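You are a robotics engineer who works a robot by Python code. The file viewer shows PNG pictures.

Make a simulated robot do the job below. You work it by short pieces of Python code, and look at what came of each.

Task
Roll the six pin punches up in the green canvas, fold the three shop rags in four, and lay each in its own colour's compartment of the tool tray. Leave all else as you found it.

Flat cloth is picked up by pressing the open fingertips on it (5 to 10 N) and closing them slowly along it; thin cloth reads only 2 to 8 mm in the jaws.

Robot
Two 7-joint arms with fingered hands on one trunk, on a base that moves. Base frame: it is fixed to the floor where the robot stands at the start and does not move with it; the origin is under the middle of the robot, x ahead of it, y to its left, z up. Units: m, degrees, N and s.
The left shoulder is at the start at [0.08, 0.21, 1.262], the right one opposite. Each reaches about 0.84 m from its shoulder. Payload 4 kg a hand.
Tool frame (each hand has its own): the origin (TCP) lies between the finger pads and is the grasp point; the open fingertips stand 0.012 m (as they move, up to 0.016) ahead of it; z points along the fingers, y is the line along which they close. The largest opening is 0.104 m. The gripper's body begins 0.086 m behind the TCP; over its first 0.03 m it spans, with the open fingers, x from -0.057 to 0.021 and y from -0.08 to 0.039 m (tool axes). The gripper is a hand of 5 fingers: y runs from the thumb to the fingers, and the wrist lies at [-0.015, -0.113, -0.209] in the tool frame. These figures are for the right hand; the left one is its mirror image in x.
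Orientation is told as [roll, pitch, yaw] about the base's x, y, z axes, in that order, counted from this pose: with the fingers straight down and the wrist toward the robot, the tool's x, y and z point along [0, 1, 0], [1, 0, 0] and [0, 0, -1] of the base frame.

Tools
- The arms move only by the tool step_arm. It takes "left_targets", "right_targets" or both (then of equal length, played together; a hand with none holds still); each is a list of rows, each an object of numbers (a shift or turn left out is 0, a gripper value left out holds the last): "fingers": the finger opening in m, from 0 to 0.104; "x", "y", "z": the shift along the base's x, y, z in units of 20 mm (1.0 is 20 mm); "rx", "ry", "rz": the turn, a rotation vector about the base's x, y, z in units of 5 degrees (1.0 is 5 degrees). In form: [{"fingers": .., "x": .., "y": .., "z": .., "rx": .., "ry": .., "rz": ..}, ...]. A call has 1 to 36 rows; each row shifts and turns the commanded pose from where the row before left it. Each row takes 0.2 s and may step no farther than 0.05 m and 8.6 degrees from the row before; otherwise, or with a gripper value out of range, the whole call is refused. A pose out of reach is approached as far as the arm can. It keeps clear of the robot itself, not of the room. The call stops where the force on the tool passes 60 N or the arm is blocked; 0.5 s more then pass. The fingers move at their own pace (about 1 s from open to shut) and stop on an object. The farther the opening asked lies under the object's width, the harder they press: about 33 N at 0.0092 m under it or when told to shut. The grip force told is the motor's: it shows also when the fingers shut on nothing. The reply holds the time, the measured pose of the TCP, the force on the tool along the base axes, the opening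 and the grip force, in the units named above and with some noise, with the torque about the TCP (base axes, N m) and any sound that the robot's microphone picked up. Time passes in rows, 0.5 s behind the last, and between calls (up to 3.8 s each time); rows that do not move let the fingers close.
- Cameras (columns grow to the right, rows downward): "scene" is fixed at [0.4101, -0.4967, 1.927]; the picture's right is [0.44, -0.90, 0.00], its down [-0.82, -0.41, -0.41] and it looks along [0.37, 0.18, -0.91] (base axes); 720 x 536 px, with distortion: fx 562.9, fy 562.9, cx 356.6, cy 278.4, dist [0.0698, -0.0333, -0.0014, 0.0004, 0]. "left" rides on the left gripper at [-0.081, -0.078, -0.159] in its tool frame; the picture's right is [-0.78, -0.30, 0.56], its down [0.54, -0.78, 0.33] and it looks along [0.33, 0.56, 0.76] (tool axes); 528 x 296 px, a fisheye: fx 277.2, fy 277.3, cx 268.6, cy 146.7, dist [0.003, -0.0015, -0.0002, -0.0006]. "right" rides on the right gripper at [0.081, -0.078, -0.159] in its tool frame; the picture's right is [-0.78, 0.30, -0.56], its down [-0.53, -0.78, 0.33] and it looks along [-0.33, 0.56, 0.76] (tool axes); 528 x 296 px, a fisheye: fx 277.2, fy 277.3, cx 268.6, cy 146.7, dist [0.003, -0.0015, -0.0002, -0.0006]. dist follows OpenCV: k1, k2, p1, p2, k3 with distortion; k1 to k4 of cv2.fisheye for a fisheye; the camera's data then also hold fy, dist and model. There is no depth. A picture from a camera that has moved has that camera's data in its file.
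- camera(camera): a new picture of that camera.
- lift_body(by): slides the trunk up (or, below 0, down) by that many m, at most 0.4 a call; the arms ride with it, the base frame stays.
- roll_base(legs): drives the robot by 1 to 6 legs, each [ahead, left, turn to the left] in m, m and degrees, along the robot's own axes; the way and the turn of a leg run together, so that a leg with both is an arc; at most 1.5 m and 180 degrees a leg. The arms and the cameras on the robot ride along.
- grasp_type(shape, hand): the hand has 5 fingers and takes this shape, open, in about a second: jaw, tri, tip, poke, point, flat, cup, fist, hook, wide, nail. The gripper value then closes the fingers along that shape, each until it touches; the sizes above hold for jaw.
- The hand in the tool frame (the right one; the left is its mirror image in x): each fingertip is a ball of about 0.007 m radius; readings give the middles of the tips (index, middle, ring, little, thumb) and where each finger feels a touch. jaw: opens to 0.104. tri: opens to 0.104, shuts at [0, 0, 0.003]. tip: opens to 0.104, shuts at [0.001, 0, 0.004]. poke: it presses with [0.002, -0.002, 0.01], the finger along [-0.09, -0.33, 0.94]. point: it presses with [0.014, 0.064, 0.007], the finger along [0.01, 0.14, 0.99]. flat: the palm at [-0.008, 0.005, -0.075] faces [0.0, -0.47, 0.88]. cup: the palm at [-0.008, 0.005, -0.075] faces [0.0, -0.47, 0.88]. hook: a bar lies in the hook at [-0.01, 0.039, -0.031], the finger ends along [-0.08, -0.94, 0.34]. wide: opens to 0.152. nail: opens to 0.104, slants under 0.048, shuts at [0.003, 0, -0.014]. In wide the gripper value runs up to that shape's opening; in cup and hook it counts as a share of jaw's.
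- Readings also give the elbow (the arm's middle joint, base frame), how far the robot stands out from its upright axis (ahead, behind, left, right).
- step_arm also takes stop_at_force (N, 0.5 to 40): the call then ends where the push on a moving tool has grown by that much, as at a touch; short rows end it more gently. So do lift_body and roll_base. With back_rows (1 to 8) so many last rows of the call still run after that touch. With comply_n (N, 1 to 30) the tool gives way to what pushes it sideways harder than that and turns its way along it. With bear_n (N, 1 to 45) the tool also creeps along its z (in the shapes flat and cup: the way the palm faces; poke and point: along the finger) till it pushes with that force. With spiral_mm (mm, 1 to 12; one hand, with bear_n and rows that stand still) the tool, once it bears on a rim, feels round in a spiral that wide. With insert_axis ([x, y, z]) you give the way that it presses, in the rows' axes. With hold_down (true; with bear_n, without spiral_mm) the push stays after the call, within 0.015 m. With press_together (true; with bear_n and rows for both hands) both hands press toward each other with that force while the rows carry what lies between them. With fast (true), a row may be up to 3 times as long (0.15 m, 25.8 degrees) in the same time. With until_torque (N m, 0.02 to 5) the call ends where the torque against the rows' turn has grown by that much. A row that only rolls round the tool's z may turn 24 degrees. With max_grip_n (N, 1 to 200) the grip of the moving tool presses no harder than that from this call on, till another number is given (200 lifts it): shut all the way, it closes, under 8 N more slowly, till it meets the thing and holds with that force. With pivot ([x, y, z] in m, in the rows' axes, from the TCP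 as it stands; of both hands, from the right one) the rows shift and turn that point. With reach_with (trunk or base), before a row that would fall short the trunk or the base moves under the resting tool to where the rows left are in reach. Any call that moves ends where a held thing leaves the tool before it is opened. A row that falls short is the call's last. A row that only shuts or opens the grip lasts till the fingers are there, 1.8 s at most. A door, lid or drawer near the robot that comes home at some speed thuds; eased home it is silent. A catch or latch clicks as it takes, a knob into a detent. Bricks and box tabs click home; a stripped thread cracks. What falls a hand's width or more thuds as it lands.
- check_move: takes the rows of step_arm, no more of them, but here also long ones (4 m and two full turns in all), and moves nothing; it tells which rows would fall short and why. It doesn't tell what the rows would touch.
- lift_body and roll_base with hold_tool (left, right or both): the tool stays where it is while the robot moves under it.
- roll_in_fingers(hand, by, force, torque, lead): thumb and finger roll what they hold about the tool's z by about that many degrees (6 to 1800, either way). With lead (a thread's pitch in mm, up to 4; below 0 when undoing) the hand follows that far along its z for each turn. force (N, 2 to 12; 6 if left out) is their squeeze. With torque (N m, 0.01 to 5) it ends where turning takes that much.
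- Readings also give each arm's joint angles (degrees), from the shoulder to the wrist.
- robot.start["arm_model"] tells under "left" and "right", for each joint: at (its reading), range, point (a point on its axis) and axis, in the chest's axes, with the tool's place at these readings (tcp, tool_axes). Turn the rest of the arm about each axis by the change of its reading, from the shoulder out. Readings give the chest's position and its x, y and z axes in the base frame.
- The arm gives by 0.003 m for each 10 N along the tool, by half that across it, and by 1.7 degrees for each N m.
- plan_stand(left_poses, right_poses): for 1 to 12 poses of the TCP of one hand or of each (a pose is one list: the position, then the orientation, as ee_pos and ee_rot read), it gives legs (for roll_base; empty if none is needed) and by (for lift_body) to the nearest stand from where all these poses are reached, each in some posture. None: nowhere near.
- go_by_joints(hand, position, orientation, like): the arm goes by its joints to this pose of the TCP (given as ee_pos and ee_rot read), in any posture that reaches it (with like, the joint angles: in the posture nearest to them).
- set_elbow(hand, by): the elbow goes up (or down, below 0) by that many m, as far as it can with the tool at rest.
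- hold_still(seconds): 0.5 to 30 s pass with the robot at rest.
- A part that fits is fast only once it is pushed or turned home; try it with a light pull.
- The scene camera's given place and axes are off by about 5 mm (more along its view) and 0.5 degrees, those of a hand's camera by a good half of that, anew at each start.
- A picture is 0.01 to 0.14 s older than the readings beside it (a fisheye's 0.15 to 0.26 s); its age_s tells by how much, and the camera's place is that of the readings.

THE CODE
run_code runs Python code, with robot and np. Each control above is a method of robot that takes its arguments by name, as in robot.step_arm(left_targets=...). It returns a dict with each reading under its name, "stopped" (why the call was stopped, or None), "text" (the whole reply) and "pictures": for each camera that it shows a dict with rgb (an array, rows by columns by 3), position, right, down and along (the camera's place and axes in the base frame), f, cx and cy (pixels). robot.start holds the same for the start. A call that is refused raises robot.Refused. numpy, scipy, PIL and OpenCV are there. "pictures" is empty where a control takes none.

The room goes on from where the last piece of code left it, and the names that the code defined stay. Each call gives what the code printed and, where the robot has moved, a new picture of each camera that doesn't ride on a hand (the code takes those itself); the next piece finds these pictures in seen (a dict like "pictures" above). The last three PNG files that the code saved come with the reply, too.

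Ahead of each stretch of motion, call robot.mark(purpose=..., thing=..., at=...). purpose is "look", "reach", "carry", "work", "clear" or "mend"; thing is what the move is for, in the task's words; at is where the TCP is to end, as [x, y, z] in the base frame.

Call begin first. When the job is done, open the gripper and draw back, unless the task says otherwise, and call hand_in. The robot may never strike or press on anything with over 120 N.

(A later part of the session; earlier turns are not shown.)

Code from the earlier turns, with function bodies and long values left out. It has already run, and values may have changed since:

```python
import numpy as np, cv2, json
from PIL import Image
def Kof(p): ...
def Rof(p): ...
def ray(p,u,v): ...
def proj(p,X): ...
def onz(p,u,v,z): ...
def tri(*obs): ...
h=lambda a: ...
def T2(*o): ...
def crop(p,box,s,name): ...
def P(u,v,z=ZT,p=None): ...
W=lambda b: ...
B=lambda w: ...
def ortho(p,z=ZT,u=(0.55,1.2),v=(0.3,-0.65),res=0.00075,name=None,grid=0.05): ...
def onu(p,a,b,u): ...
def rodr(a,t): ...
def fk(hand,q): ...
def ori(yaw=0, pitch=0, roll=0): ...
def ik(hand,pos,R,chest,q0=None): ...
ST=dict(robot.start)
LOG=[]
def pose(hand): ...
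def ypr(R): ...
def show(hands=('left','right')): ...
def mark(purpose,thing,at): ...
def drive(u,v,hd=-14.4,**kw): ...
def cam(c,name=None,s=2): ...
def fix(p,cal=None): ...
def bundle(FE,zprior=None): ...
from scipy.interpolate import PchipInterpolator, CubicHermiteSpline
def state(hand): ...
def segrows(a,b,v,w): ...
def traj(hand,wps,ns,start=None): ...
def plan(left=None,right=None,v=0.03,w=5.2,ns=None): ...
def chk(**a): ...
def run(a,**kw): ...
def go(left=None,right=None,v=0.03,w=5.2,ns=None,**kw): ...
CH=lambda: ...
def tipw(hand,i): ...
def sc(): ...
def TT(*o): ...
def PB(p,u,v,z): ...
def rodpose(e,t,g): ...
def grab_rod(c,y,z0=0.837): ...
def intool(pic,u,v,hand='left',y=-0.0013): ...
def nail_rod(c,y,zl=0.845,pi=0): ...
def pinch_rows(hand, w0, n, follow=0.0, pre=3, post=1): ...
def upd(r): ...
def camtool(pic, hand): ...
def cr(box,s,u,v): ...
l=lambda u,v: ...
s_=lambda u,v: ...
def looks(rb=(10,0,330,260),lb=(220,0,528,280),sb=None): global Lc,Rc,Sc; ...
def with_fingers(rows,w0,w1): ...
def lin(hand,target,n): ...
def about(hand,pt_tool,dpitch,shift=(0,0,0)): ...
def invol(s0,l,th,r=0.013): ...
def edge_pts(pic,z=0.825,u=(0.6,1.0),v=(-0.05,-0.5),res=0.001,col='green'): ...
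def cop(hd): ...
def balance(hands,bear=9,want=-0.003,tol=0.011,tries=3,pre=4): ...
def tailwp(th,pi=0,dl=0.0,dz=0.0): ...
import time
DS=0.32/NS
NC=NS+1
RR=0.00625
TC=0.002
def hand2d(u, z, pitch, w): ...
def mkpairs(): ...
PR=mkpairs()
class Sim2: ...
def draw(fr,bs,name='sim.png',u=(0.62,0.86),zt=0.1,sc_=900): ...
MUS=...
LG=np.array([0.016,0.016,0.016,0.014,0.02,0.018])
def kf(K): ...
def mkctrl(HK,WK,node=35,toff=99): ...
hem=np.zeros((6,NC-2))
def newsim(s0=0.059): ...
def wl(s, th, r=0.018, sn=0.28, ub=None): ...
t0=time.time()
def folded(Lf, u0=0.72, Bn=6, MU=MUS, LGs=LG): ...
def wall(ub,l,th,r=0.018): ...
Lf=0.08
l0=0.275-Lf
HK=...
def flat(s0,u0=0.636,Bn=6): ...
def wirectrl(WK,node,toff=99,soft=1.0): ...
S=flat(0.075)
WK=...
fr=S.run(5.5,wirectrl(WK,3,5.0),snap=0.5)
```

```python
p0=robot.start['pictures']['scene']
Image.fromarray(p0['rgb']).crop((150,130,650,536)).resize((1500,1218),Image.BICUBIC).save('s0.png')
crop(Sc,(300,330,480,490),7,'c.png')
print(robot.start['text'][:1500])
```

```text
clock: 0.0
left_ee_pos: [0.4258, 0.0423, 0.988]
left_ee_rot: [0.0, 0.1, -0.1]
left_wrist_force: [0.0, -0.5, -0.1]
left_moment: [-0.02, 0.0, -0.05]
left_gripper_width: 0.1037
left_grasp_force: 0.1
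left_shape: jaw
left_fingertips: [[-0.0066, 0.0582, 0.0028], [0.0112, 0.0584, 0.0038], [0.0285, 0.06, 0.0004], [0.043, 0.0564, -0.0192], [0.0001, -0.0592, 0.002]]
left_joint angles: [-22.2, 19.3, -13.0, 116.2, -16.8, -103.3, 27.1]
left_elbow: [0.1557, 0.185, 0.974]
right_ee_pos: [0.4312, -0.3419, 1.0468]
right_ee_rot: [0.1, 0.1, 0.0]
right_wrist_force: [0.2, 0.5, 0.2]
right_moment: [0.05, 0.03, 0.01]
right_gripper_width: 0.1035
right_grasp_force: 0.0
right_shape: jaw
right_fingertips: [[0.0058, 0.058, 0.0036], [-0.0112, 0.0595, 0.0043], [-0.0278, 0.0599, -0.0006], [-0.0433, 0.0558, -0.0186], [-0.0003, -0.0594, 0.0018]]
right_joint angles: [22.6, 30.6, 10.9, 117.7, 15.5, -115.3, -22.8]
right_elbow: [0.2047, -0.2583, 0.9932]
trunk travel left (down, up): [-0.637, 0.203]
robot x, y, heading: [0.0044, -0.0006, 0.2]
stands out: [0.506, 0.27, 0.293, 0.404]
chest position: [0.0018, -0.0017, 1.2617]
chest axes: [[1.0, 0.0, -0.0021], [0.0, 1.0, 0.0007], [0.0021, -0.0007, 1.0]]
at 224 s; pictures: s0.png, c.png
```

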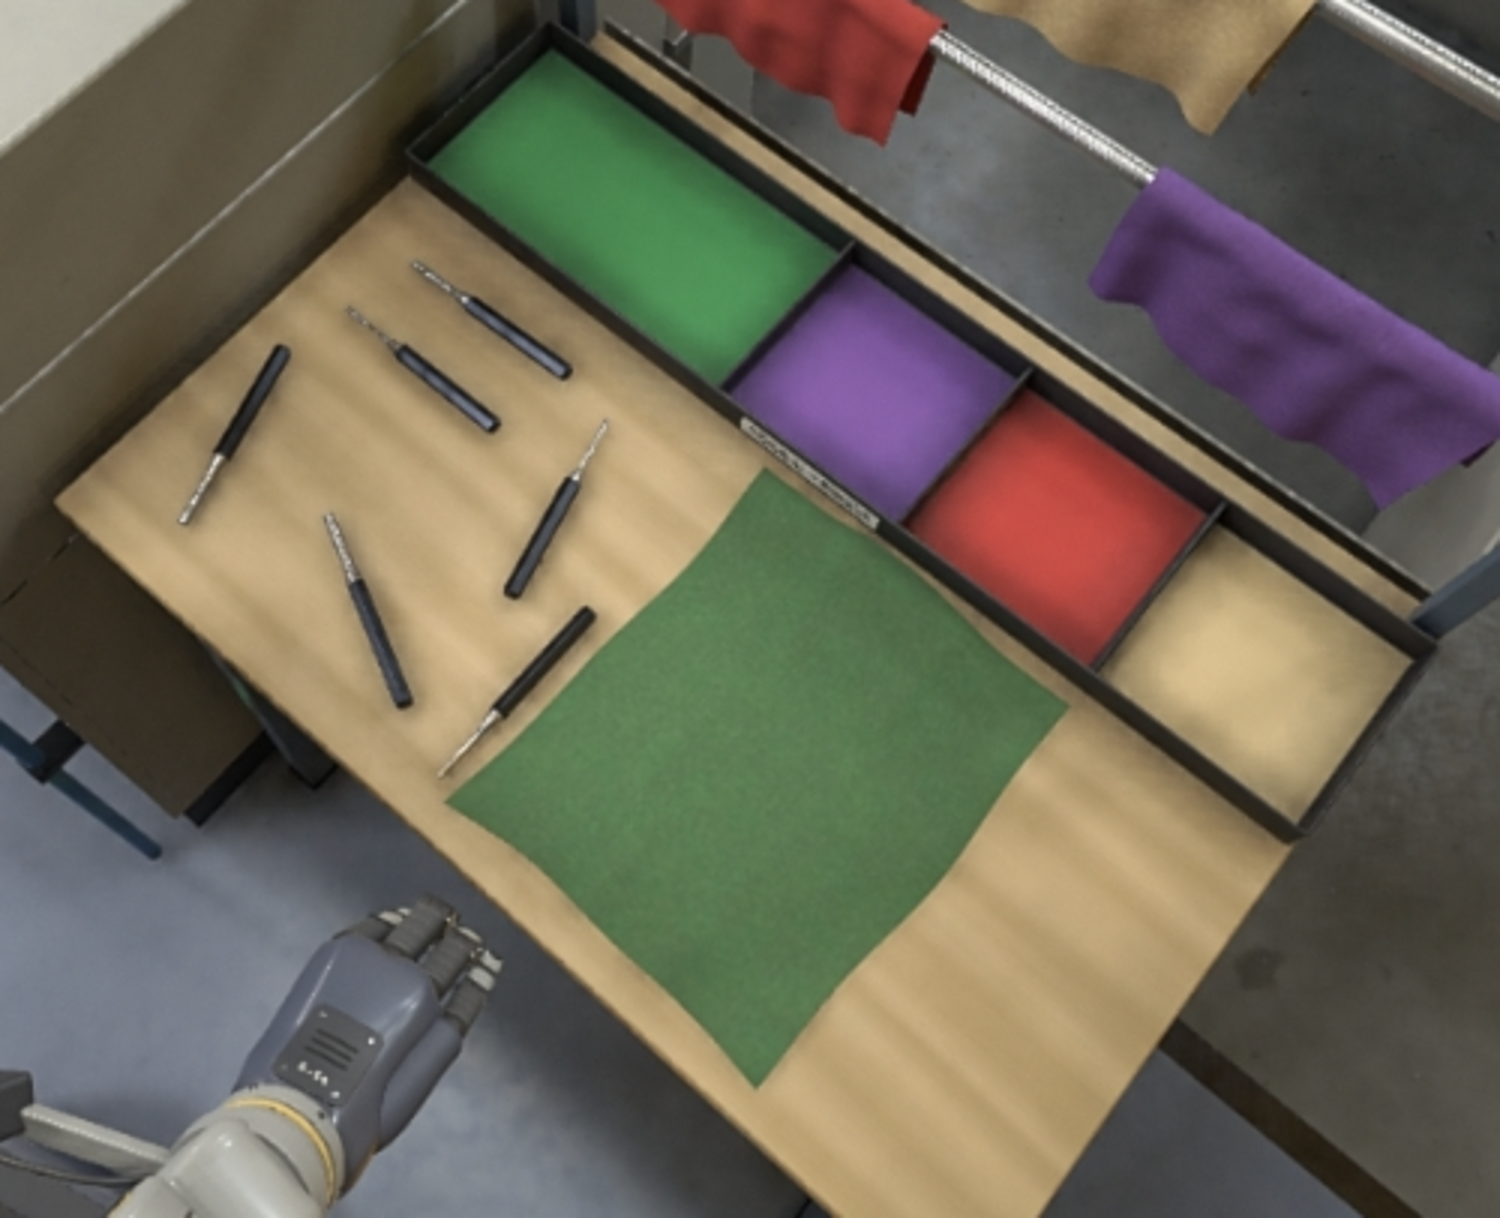

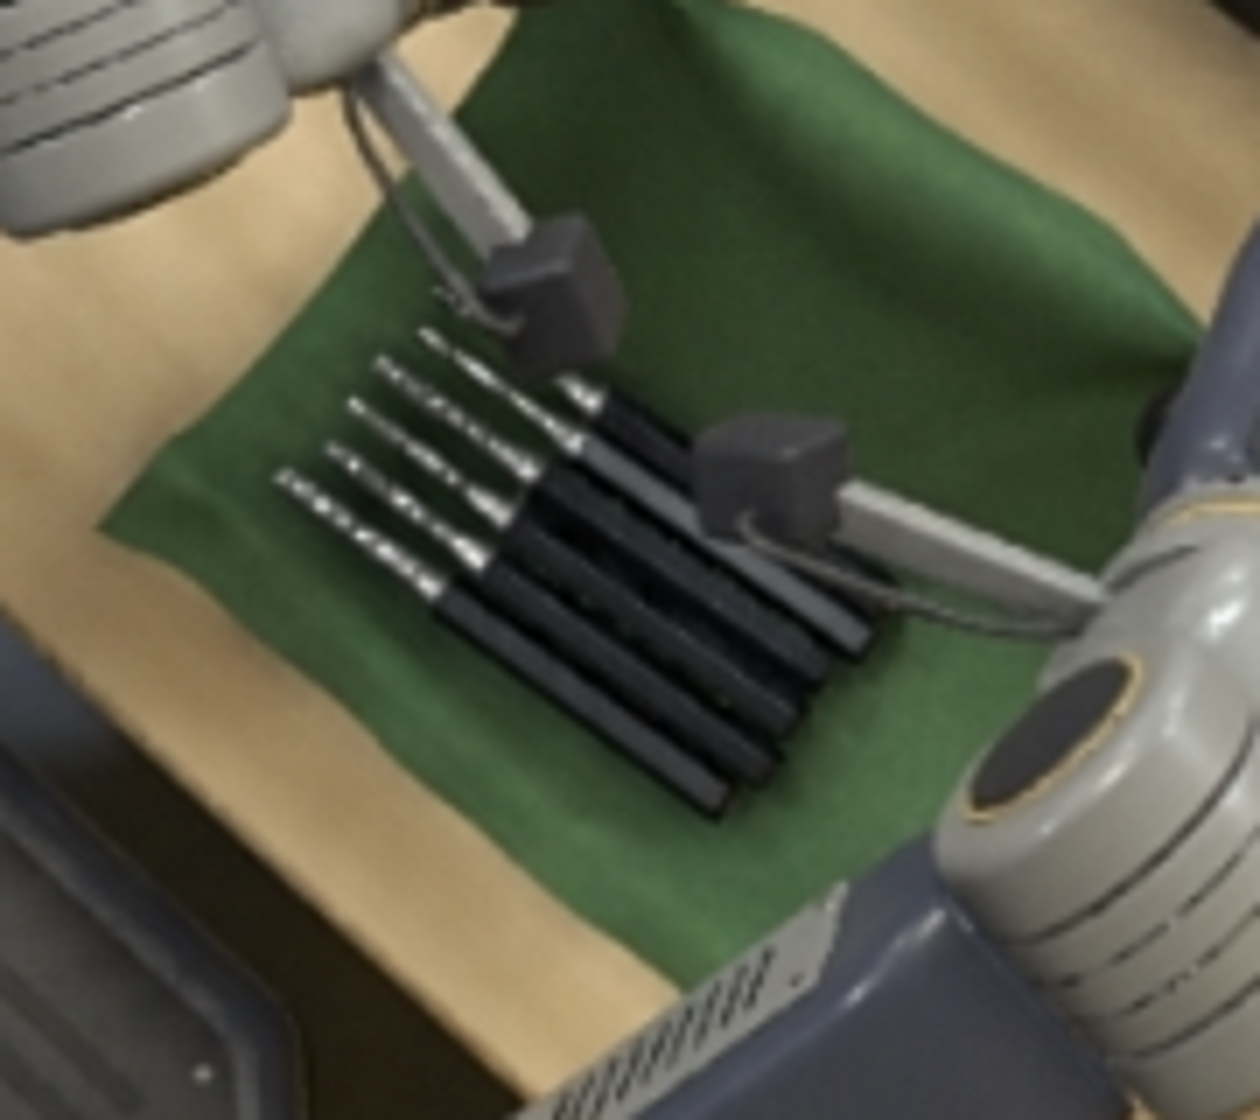

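```python
def folded2(Lf,u0=0.72,MU=MUS,LGs=LG):
    Bn=len(MU)
    s_=np.arange(NC)*DS-Lf; r_=RR+TC+0.0003
    cl=np.where(s_>=0,u0+s_+1j*TC,np.where(s_>-np.pi*r_,u0+1j*(TC+r_)+r_*np.exp(1j*(-np.pi/2+s_/r_)),u0+(-s_-np.pi*r_)+1j*(TC+2*r_)))
    rods=u0+0.0008+np.arange(6)*0.0127+1j*(2*TC+RR)
    S=Sim2(Bn,cl,rods,MU,LGs);S.run(0.3);S.t=0;return S
def thumb_at(ut,zt,pitch,w):
    p=np.radians(pitch);y=-(w/2+0.007);zz=0.003
    return (ut-(y*np.cos(p)-zz*np.sin(p)),zt-(-y*np.sin(p)-zz*np.cos(p)),pitch,w)
Lf=0.108;S=folded2(Lf);l0=0.272-Lf
HK=[(0,*thumb_at(0.69,0.009,-55,0.05)),(0.5,*thumb_at(0.702,0.009,-55,0.05)),(2.4,*thumb_at(0.702,0.009,-55,0.05)),(3.0,*thumb_at(0.702,0.009,-55,0.04)),(3.8,*thumb_at(0.716,0.022,-12,0.042)),(4.6,*thumb_at(0.74,0.038,30,0.042)),(5.2,*thumb_at(0.745,0.040,35,0.042)),(6,*thumb_at(0.735,0.10,35,0.07))]
WK=[(0,*wall(0.784,l0-0.064,0,0.008)),(0.4,*wall(0.784,l0-0.064,35,0.008)),(0.8,*wall(0.784,l0-0.064,70,0.008)),(1.6,*wall(0.757,l0-0.037,85,0.016)),(2.4,*wall(0.74,l0-0.018,90,0.016)),(3.0,*wall(0.74,l0-0.018,85,0.016)),(3.8,*wall(0.755,l0-0.033,50,0.017)),(4.6,*wall(0.77,l0-0.048,10,0.018)),(6,*wall(0.77,l0-0.05,0,0.018))]
fr=S.run(6.0,mkctrl(HK,WK,34),snap=0.6);draw(fr,range(6),u=(0.66,0.88),zt=0.08);print(S.turns())
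```

```text
(array([0.6531, 1.0004, 0.8053, 0.9971, 0.9686, 0.9983]), array([0.0975, 0.0773, 0.0864, 0.0761, 0.0764, 0.0759]))
at 224 s; pictures: sim.png
```

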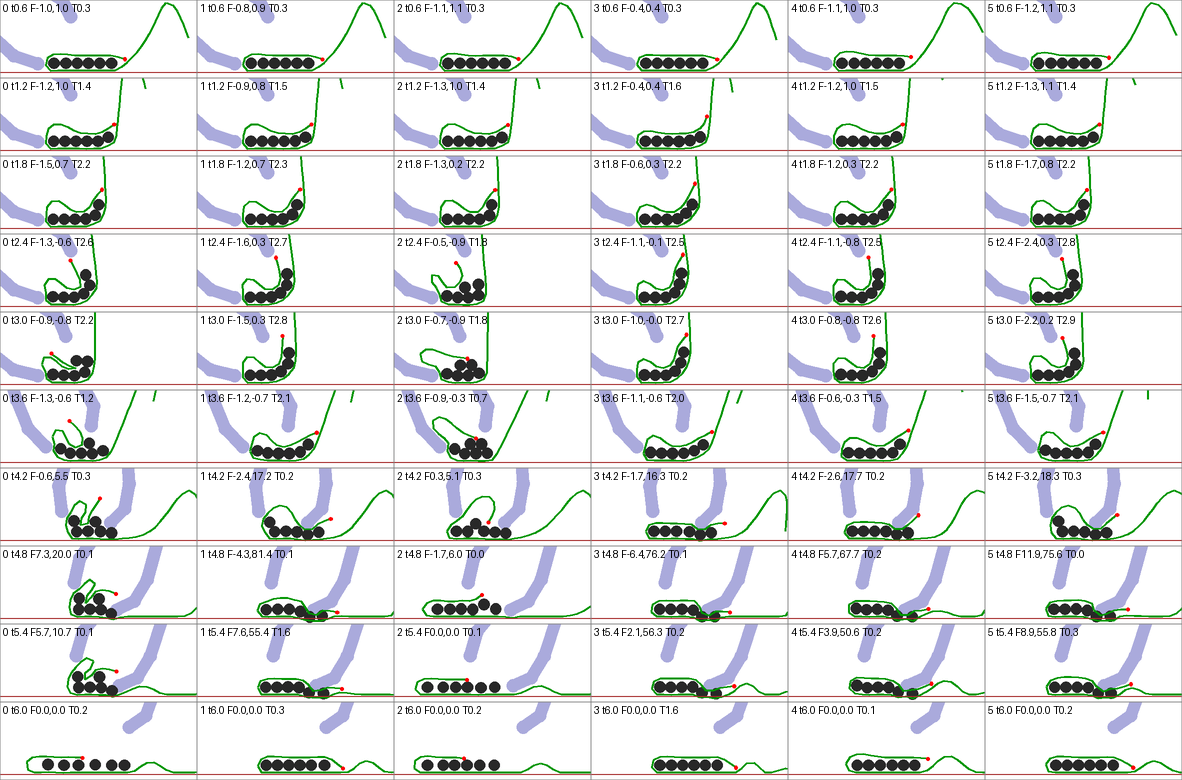

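```python
np.set_printoptions(precision=4,suppress=True,linewidth=200)
def ikpath(hand,S_,chest,q0):
    q=np.array(q0,float);out=[]
    for s_ in S_:
        q,ep,er,pts=ik(hand,np.array(s_[:3]),ori(*s_[3:6]),chest,q);out.append((q.copy(),ep,er,pts))
    return out
for hd,sg in (('left',-1),('right',1)):
  for dz in (0,0.1,0.19):
    for pi_ in (0,-20):
      ch=CH()+[0,0,dz]
      S_=[(0.80-0.07*k/12,-0.284+0.052*k/12,0.84,3+sg*15*k,pi_*k/12,0) for k in range(13)]
      o=ikpath(hd,S_,ch,ST[hd+'_joint angles'])
      print(hd,dz,pi_,'err',[int(round(x[1]+x[2])) for x in o],'q',np.round(o[-1][0]).astype(int),'elb',np.round(o[-1][3][3],2))
```

```text
left 0 0 err [0, 0, 0, 0, 0, 0, 0, 0, 0, 0, 0, 0, 0] q [ -36   47   -7   40   32 -113 -132] elb [ 0.62 -0.05  1.04]
left 0 -20 err [0, 0, 0, 0, 0, 0, 0, 0, 0, 0, 0, 0, 12] q [ -34   63   -5    2   38 -111 -144] elb [ 0.66 -0.07  1.11]
left 0.1 0 err [0, 0, 0, 0, 0, 0, 0, 0, 0, 0, 0, 0, 0] q [ -38   54   -9    8   32  -91 -144] elb [ 0.63 -0.07  1.17]
left 0.1 -20 err [0, 0, 0, 0, 0, 0, 0, 0, 0, 0, 11, 31, 47] q [ -34   56  -14    2   45 -100 -149] elb [ 0.65 -0.05  1.18]
left 0.19 0 err [0, 0, 0, 0, 0, 0, 0, 0, 0, 9, 20, 29, 35] q [ -38   50  -28    2   51  -77 -148] elb [ 0.63 -0.05  1.25]
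left 0.19 -20 err [0, 0, 0, 0, 0, 0, 0, 0, 12, 33, 52, 70, 85] q [ -33   50  -47    2   77  -89 -152] elb [ 0.64 -0.03  1.25]
right 0 0 err [0, 0, 0, 0, 0, 0, 0, 0, 0, 0, 0, 0, 0] q [  19   44  -71   70   67 -115 -133] elb [ 0.64 -0.43  1.05]
right 0 -20 err [0, 0, 0, 0, 0, 0, 0, 0, 0, 0, 0, 0, 0] q [   6   58  -88   41   99 -115 -144] elb [ 0.7  -0.4   1.11]
right 0.1 0 err [0, 0, 0, 0, 0, 0, 0, 0, 0, 0, 0, 0, 0] q [  -5   29  -26   52   27 -112 -156] elb [ 0.58 -0.34  1.09]
right 0.1 -20 err [0, 0, 0, 0, 0, 0, 0, 0, 0, 0, 0, 0, 3] q [ -16   52  -20    2   32 -109 -168] elb [ 0.66 -0.29  1.16]
right 0.19 0 err [0, 0, 0, 0, 0, 0, 0, 0, 0, 0, 0, 0, 0] q [ -13   36  -25   22   30  -91 -163] elb [ 0.61 -0.32  1.2 ]
right 0.19 -20 err [0, 0, 0, 0, 0, 0, 0, 0, 0, 13, 26, 37, 45] q [ -16   46  -25    2   37  -97 -170] elb [ 0.64 -0.3   1.23]
at 224 s; pictures: none, as the robot has not moved
```

```python
PR[PR[:,4]==1,3]=0.0093
def packet(Lf,u0=0.74,tail=True,MU=MUS,LGs=LG,sp=0.0094):
    Bn=len(MU);r_=RR+TC+0.0003;Wd=5*sp+0.001;r2=r_+TC+0.0004
    def pt(s_):
        if s_<-np.pi*r_: return u0+(-s_-np.pi*r_)+1j*(TC+2*r_)
        if s_<0: return u0+1j*(TC+r_)+r_*np.exp(1j*(-np.pi/2+s_/r_))
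        if s_<Wd or not tail: return u0+s_+1j*TC
        if s_<Wd+np.pi*r2: return u0+Wd+1j*(TC+r2)+r2*np.exp(1j*(-np.pi/2+(s_-Wd)/r2))
        return u0+Wd-(s_-Wd-np.pi*r2)+1j*(TC+2*r2)
    cl=np.array([pt(x) for x in np.arange(NC)*DS-Lf])
    rods=u0+0.0005+np.arange(6)*sp+1j*(2*TC+RR)
    S=Sim2(Bn,cl,rods,MU,LGs);S.run(0.6);S.t=0;return S
def pressctrl(K,N=4.0,z0=0.05):
    # K: t,u,pitch,w,press(0/1)
    f=kf(K);st={}
    def c(t,S):
        u_,pi_,w_,on=f(t)
        if 'z' not in st: st['z']=np.full(S.B,z0);st['F']=np.zeros(S.B)
        st['F']=0.8*st['F']+0.2*S.Fh.imag
        st['z']+= (np.clip((st['F']-N)*0.006,-0.04,0.04) if on>0.5 else np.clip((z0-st['z'])*8,-0.1,0.1))*0.006
        return hand2d(np.full(S.B,u_),st['z'],np.full(S.B,pi_),np.full(S.B,w_)),{}
    return c
S=packet(0.074)
K=[(0,0.742,0,0,1),(0.8,0.742,0,0,1),(2.2,0.835,0,0,1),(2.21,0.835,0,0,0),(2.5,0.835,0,0,0),(3.0,0.79,0,0,0),(3.01,0.79,0,0,1),(3.8,0.79,0,0,1),(5.2,0.88,0,0,1),(5.21,0.88,0,0,0),(5.5,0.88,0,0,0),(6.0,0.835,0,0,0),(6.01,0.835,0,0,1),(6.8,0.835,0,0,1),(8.2,0.925,0,0,1),(8.21,0.925,0,0,0),(9,0.925,0,0,0)]
fr=S.run(9.0,pressctrl(K,z0=0.045),snap=0.75);draw(fr,range(6),u=(0.70,0.94),zt=0.06);print(S.turns())
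```

```text
(array([1.0074, 1.9266, 1.4272, 1.0116, 1.5556, 1.02  ]), array([0.0589, 0.0506, 0.0582, 0.0603, 0.0612, 0.0605]))
at 224 s; pictures: sim.png
```

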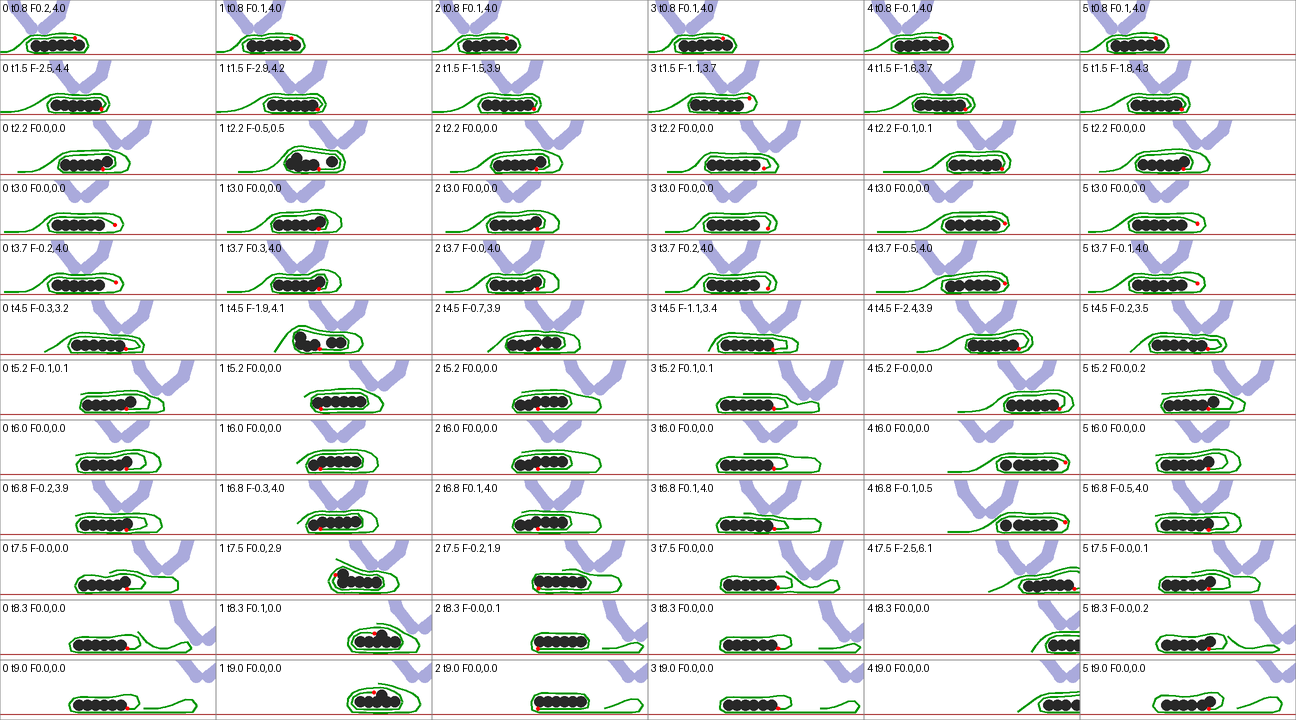

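```python
mark('clear','green canvas',(0.895,-0.375,0.845))
l1,r1=tailwp(32,-5,dl=-0.006); l2,r2=tailwp(0,0,dl=-0.008,dz=0.010)
print(l1,r1,l2,r2)
a=plan(left=[l1,l2],right=[r1,r2],ns=[5,6])
a['left_targets'].append(dict(fingers=0.03));a['right_targets'].append(dict(fingers=0.03))
run(a);show()
r=upd(robot.lift_body(by=0.10));show()
looks()
```

```text
(np.float64(0.8645220349226655), np.float64(-0.17712628807925337), np.float64(0.9021071211458468), -4, -5, 0) (np.float64(0.8758700830188219), np.float64(-0.3760521454339648), np.float64(0.90263704041008), 10, -5, 0) (np.float64(0.882), np.float64(-0.176165), np.float64(0.8435), -4, 0, 0) (np.float64(0.8935), np.float64(-0.3750825), np.float64(0.8435), 10, 0, 0)
  | left joints allow a turn about the tool's z of: [130.0, -100.0] | right joints allow a turn about the tool's z of: [180.0, -160.0]
left p [ 0.8812 -0.175   0.844 ] ypr [-3.8  0.1  0.3] F [1.  0.4 0.6] M [ 0.02 -0.    0.  ] w 0.0315 g 0.0 q [-50  24  22  78 -25 -67  27] elb [ 0.51 -0.02  0.98]
right p [ 0.8952 -0.3757  0.8469] ypr [ 9.8 -0.5  0.2] F [-0.7 -0.1 -0.3] M [-0.02  0.01  0.  ] w 0.0307 g 0.0 q [  7  14   4  89  13 -68 -23] elb [ 0.5  -0.35  0.97]
t 227.5 stopped None chest [ 0.3708 -0.1376  1.2643]
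left p [ 0.8832 -0.1747  0.9431] ypr [-3.8  0.1  0.3] F [-0.2  0.3  0.3] M [-0.01  0.02  0.02] w 0.0312 g 0.1 q [-51  24  23  78 -25 -67  27] elb [ 0.51 -0.02  1.08]
right p [ 0.8952 -0.3763  0.9441] ypr [ 9.8 -0.4  0.2] F [ 0.5 -0.4  0.5] M [-0.02  0.01 -0.02] w 0.0307 g 0.0 q [  6  14   5  89  13 -68 -23] elb [ 0.5  -0.35  1.07]
t 229.3 stopped None chest [ 0.3712 -0.1375  1.3623]
at 229 s; pictures: scene, l.png, r.png, o2.png
```

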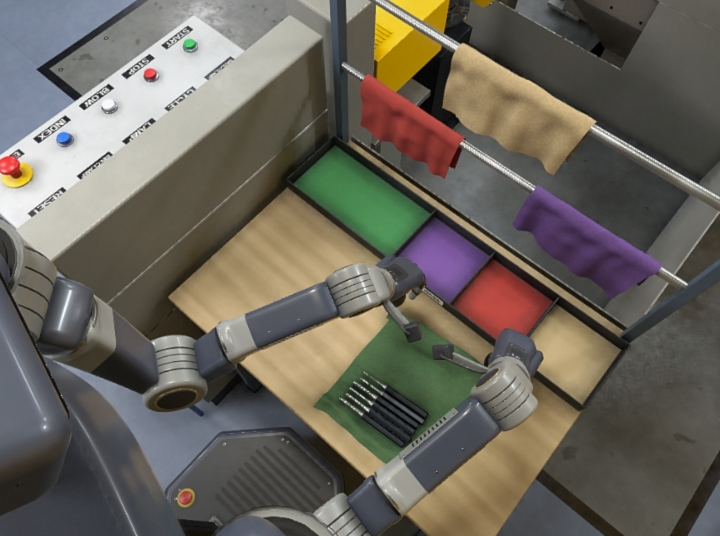

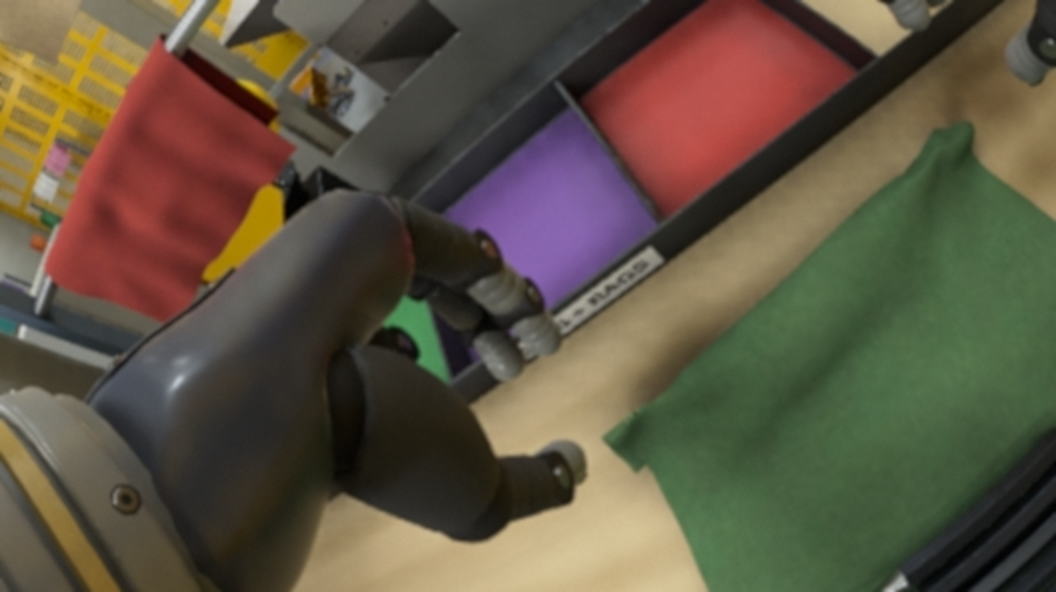

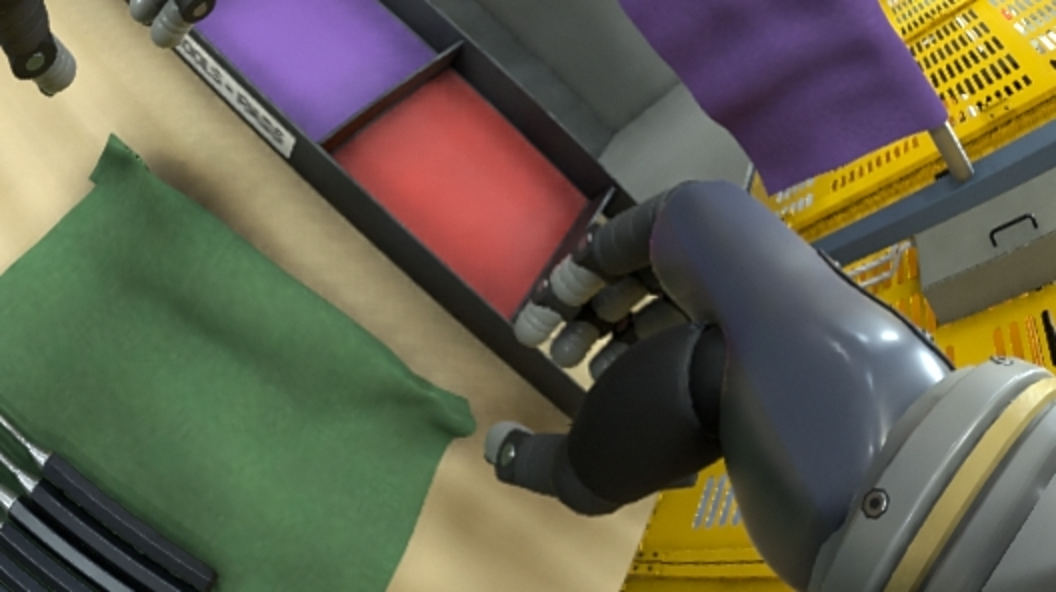

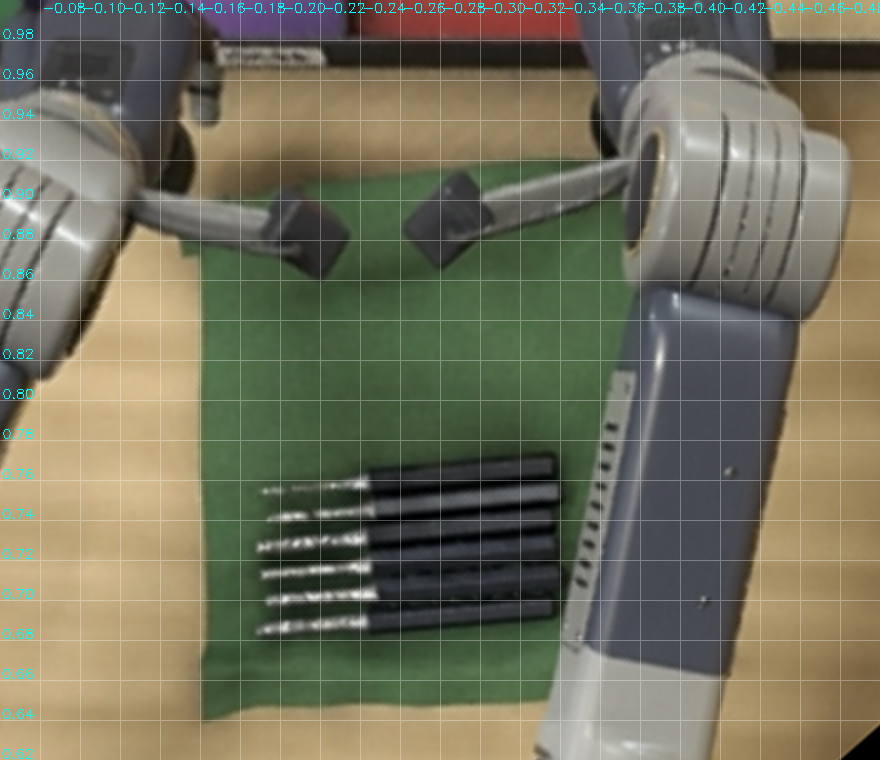

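```python
mark('reach','pin punches',(0.745,-0.226,0.866))
r=upd(robot.grasp_type(shape='tip',hand='right'))
a=plan(left=[(0.80,-0.13,0.93,-45,-20,0,0.0),(0.712,-0.115,0.875,-88,-42,0)],right=[(0.80,-0.30,0.915,6,0,-5,0.0),(0.745,-0.226,0.866,3,0,-10)],ns=[9,9])
print(ori(3,0,-10)[:,2]);chk(**a)
```

```text
[ 0.0091 -0.1734 -0.9848]
18 rows: every row is in reach
left fingertips at the last pose, as now bent (base frame): [[0.649, -0.306, 0.888], [0.666, -0.309, 0.888], [0.695, -0.253, 0.913], [0.707, -0.25, 0.916], [0.664, -0.274, 0.859]]
right fingertips at the last pose, as now bent (base frame): [[0.723, -0.414, 0.865], [0.661, -0.405, 0.911], [0.654, -0.417, 0.922], [0.651, -0.427, 0.931], [0.607, -0.392, 0.866]]
at 230 s; pictures: scene
```

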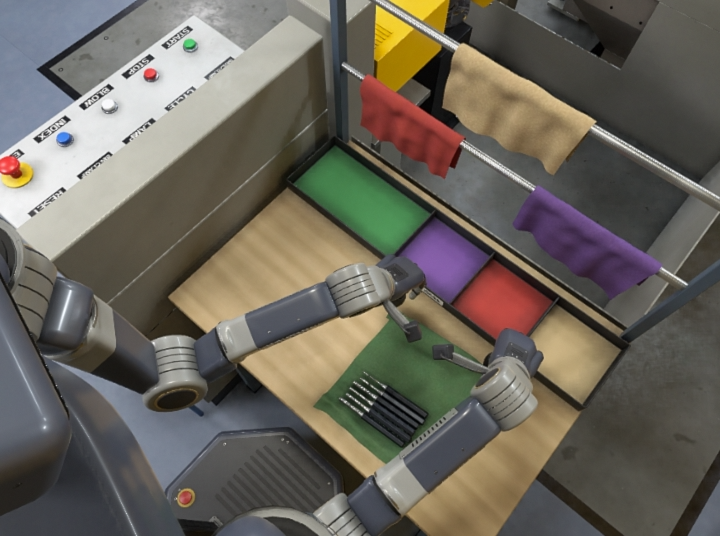

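```python
a=plan(left=[(0.80,-0.13,0.93,-45,-20,0,0.0),(0.712,-0.115,0.875,-88,-42,0)],right=[(0.80,-0.31,0.915,6,0,5,0.0),(0.745,-0.226,0.866,3,0,10)],ns=[9,9])
run(a);show();print(ST['right_fingertips'],ST['left_fingertips'])
looks()
```

```text
| left joints allow a turn about the tool's z of: [80.0, -70.0] | right joints allow a turn about the tool's z of: [110.0, -220.0]
left p [ 0.7117 -0.1129  0.8755] ypr [-88.1 -41.9  -0.1] F [ 0.8  0.2 -0.7] M [0.01 0.01 0.01] w 0.0003 g 21.8 q [ -36    3   48   63   74  -93 -116] elb [0.44 0.06 1.07]
right p [ 0.7461 -0.223   0.8693] ypr [3.2 0.4 9.8] F [ 0.8 -0.3 -0.1] M [0.   0.   0.03] w 0.0548 g 0.1 q [ -4 -16 -12 101  -2 -47  14] elb [ 0.34 -0.36  1.08]
t 235.1 stopped None chest [ 0.3695 -0.136   1.3634]
[[-0.0004, 0.0466, 0.0048], [-0.0085, -0.004, -0.047], [-0.0251, -0.0068, -0.0544], [-0.0358, -0.0079, -0.0612], [-0.0008, -0.0198, 0.0029]] [[-0.0108, -0.0028, 0.0014], [0.0093, -0.0067, -0.0014], [0.0251, -0.0037, -0.0654], [0.0372, -0.0045, -0.0716], [-0.0001, 0.0098, -0.0029]]
at 236 s; pictures: scene, l.png, r.png, o2.png
```

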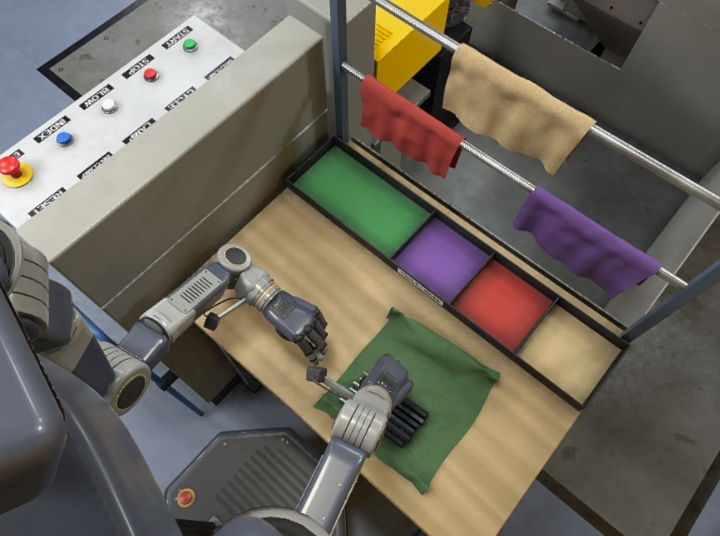

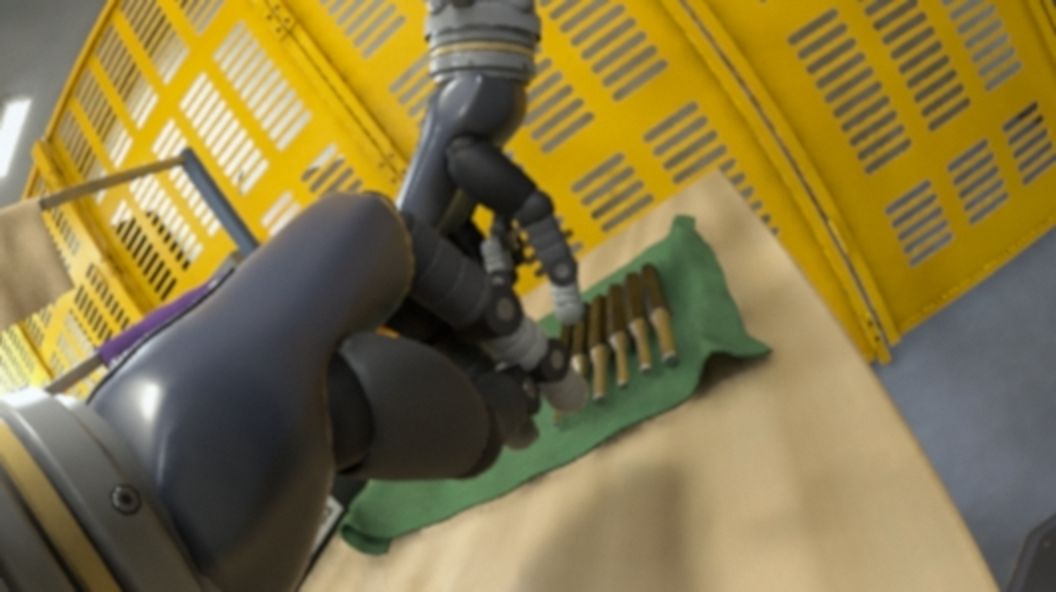

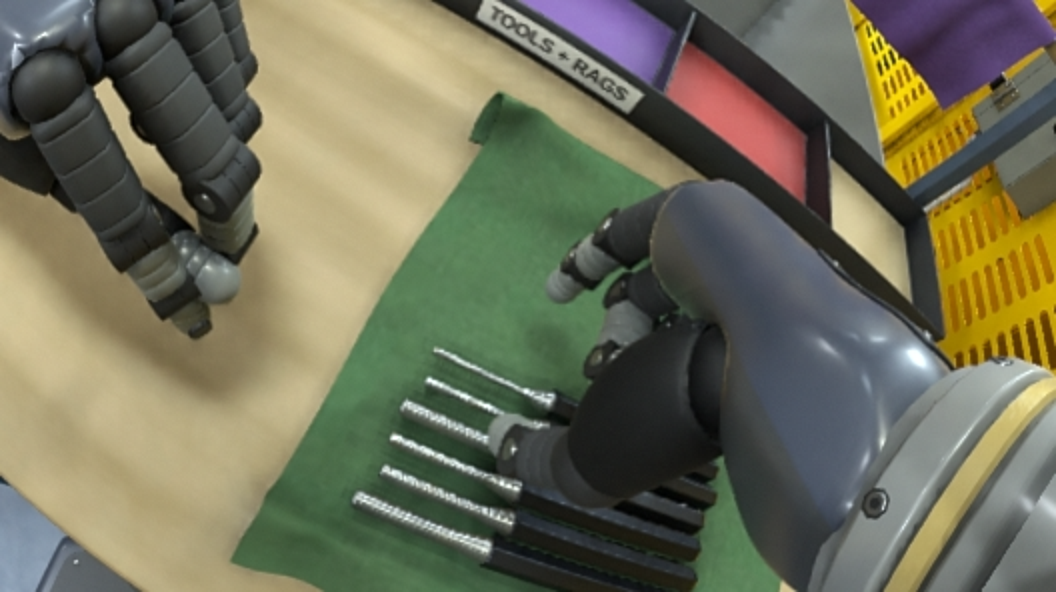

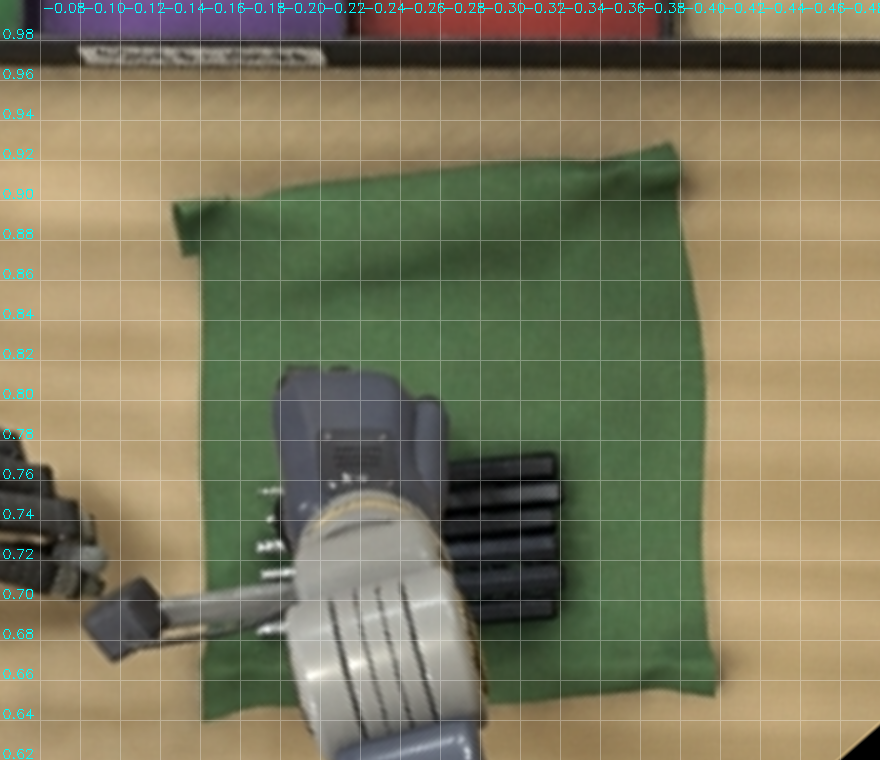

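```python
print(LOG[-1])
crop(Rc,(150,130,380,296),5,'c1.png'); crop(Lc,(250,90,400,230),7,'c2.png')
ortho(fix(Rc),z=0.8335,u=(0.66,0.80),v=(-0.15,-0.35),res=0.0002,name='o3.png',grid=0.01)
```

```text
clock: 235.1
left_ee_pos: [0.6613, -0.2864, 0.8755]
left_ee_rot: [-0.1, -41.9, -102.5]
left_wrist_force: [0.8, 0.0, -0.7]
left_moment: [0.01, 0.01, 0.01]
left_gripper_width: 0.0003
left_grasp_force: 21.8
left_shape: tri
left_fingertips: [[-0.0108, -0.0028, 0.0014], [0.0093, -0.0067, -0.0014], [0.0251, -0.0037, -0.0654], [0.0372, -0.0045, -0.0716], [-0.0001, 0.0098, -0.0029]]
left_joint angles: [-36.4, 3.2, 48.1, 63.1, 73.8, -93.1, -115.9]
left_elbow: [0.444, -0.0523, 1.0656]
right_ee_pos: [0.6672, -0.4015, 0.8693]
right_ee_rot: [9.8, 0.4, -11.2]
right_wrist_force: [0.7, -0.5, -0.1]
right_moment: [0.0, 0.0, 0.03]
right_gripper_width: 0.0548
right_grasp_force: 0.1
right_shape: tip
right_fingertips: [[-0.0004, 0.0466, 0.0048], [-0.0085, -0.004, -0.047], [-0.0251, -0.0068, -0.0544], [-0.0358, -0.0079, -0.0612], [-0.0008, -0.0198, 0.0029]]
right_joint angles: [-3.5, -16.5, -11.7, 101.0, -2.2, -47.0, 14.4]
right_elbow: [0.2429, -0.4338, 1.0794]
left joints allow a turn about the tool's z of: [80.0, -70.0]
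right joints allow a turn about the tool's z of: [110.0, -220.0]
trunk travel left (down, up): [-0.738, 0.102]
robot x, y, heading: [0.3229, -0.221, -14.9]
stands out: [0.435, 0.27, 0.3, 0.278]
chest position: [0.3241, -0.2236, 1.3634]
chest axes: [[0.9673, -0.2535, -0.0013], [0.2535, 0.9673, 0.0], [0.0012, -0.0003, 1.0]]
at 236 s; pictures: c1.png, c2.png, o3.png
```

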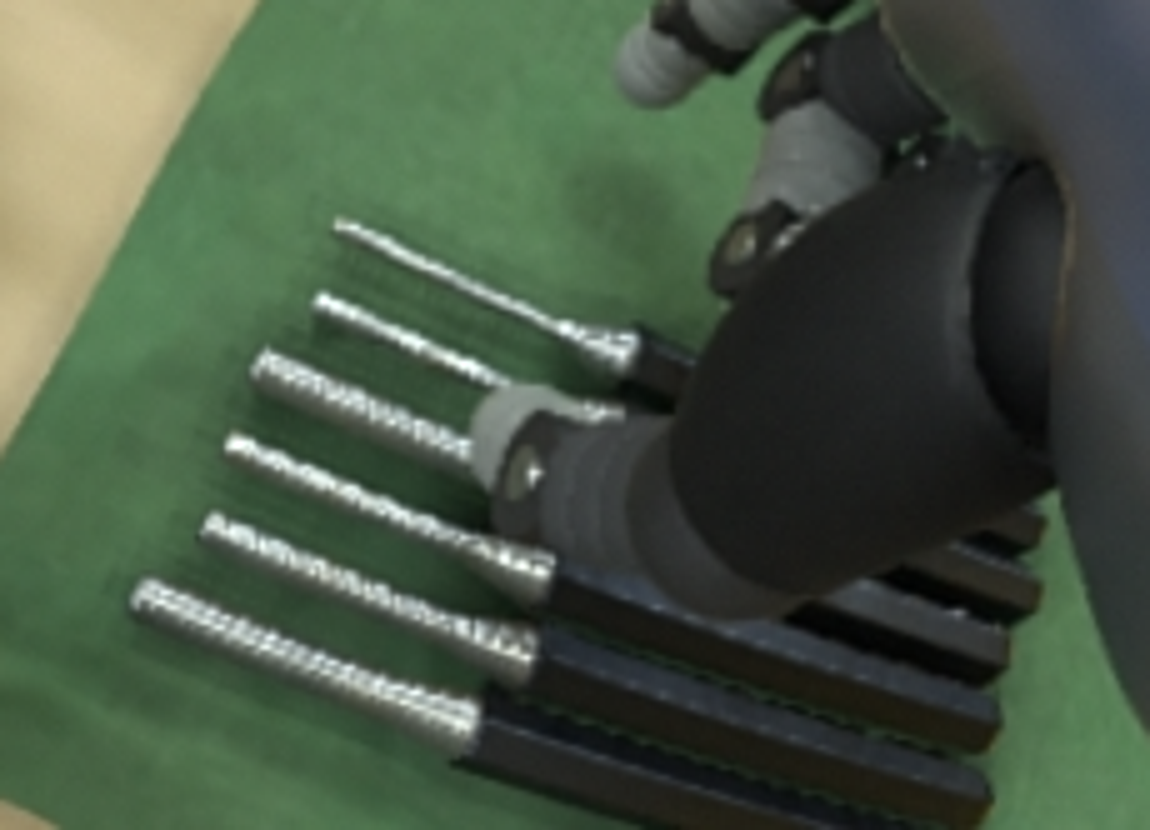

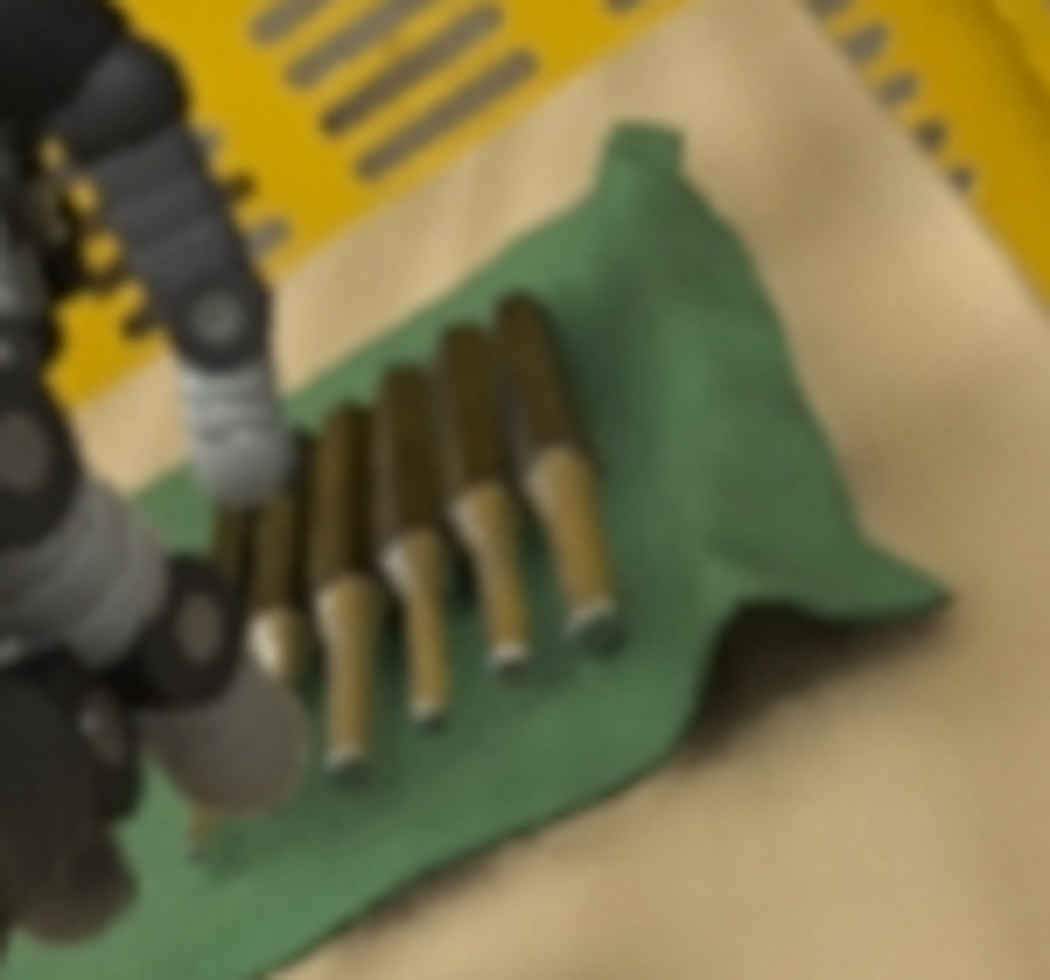

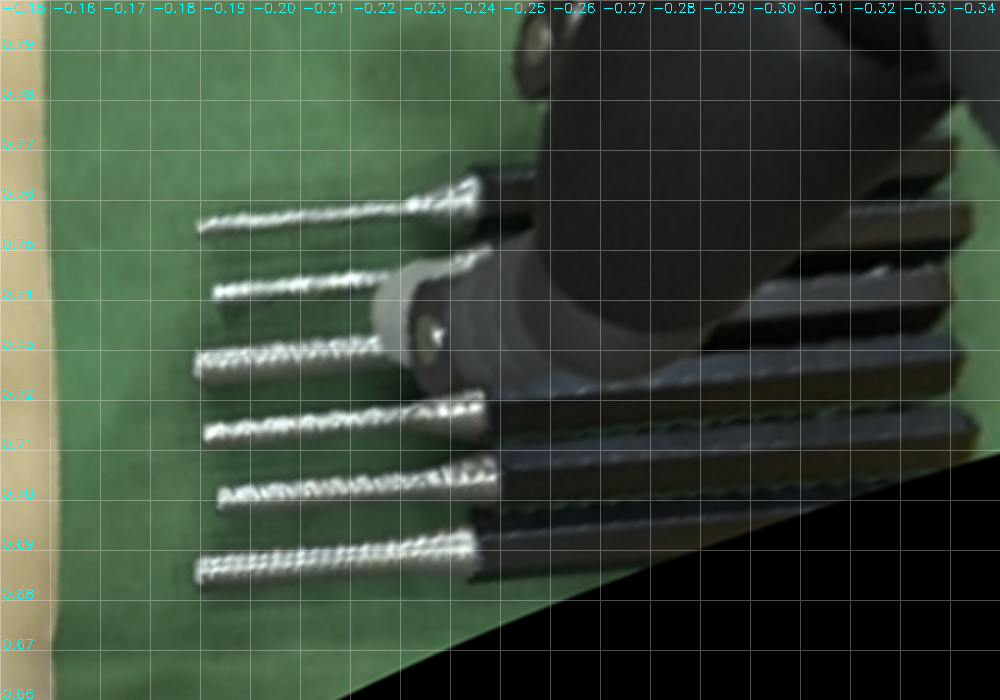

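```python
mark('reach','pin punches',(0.744,-0.221,0.843))
a=plan(right=[(0.744,-0.221,0.852,3,0,10,0.002)],ns=[4]);a['right_targets'].append(dict(fingers=0.0015))
a['left_targets']=[dict(fingers=0.006)]+[dict(x=0.0)]*4
run(a,max_grip_n=10);show();print(ST['right_fingertips'],ST['left_fingertips'],ST.get('right_touch'))
looks()
```

```text
| left joints allow a turn about the tool's z of: [80.0, -70.0] | right joints allow a turn about the tool's z of: [150.0, -190.0]
left p [ 0.7117 -0.1129  0.8755] ypr [-88.1 -41.9  -0.1] F [0.7 0.3 0.2] M [0.   0.02 0.  ] w 0.0029 g 0.0 q [ -36    3   48   63   74  -93 -116] elb [0.44 0.06 1.07]
right p [ 0.7428 -0.2229  0.85  ] ypr [ 2.7  0.  10.2] F [0.4 0.1 0.3] M [-0.05  0.02 -0.01] w 0.0197 g 0.1 q [ -3 -17 -12  97  -3 -43  15] elb [ 0.34 -0.36  1.08]
t 237.3 stopped None chest [ 0.3696 -0.1359  1.3634]
[[0.001, 0.0113, 0.0048], [-0.0085, -0.004, -0.047], [-0.0251, -0.0068, -0.0544], [-0.0358, -0.0079, -0.0612], [0.0004, -0.0244, 0.0025]] [[-0.0084, 0.0023, 0.0011], [0.0102, -0.0053, -0.0037], [0.0248, -0.0071, -0.0552], [0.036, -0.0087, -0.0623], [-0.0006, 0.009, -0.0037]] None
at 238 s; pictures: scene, l.png, r.png, o2.png
```

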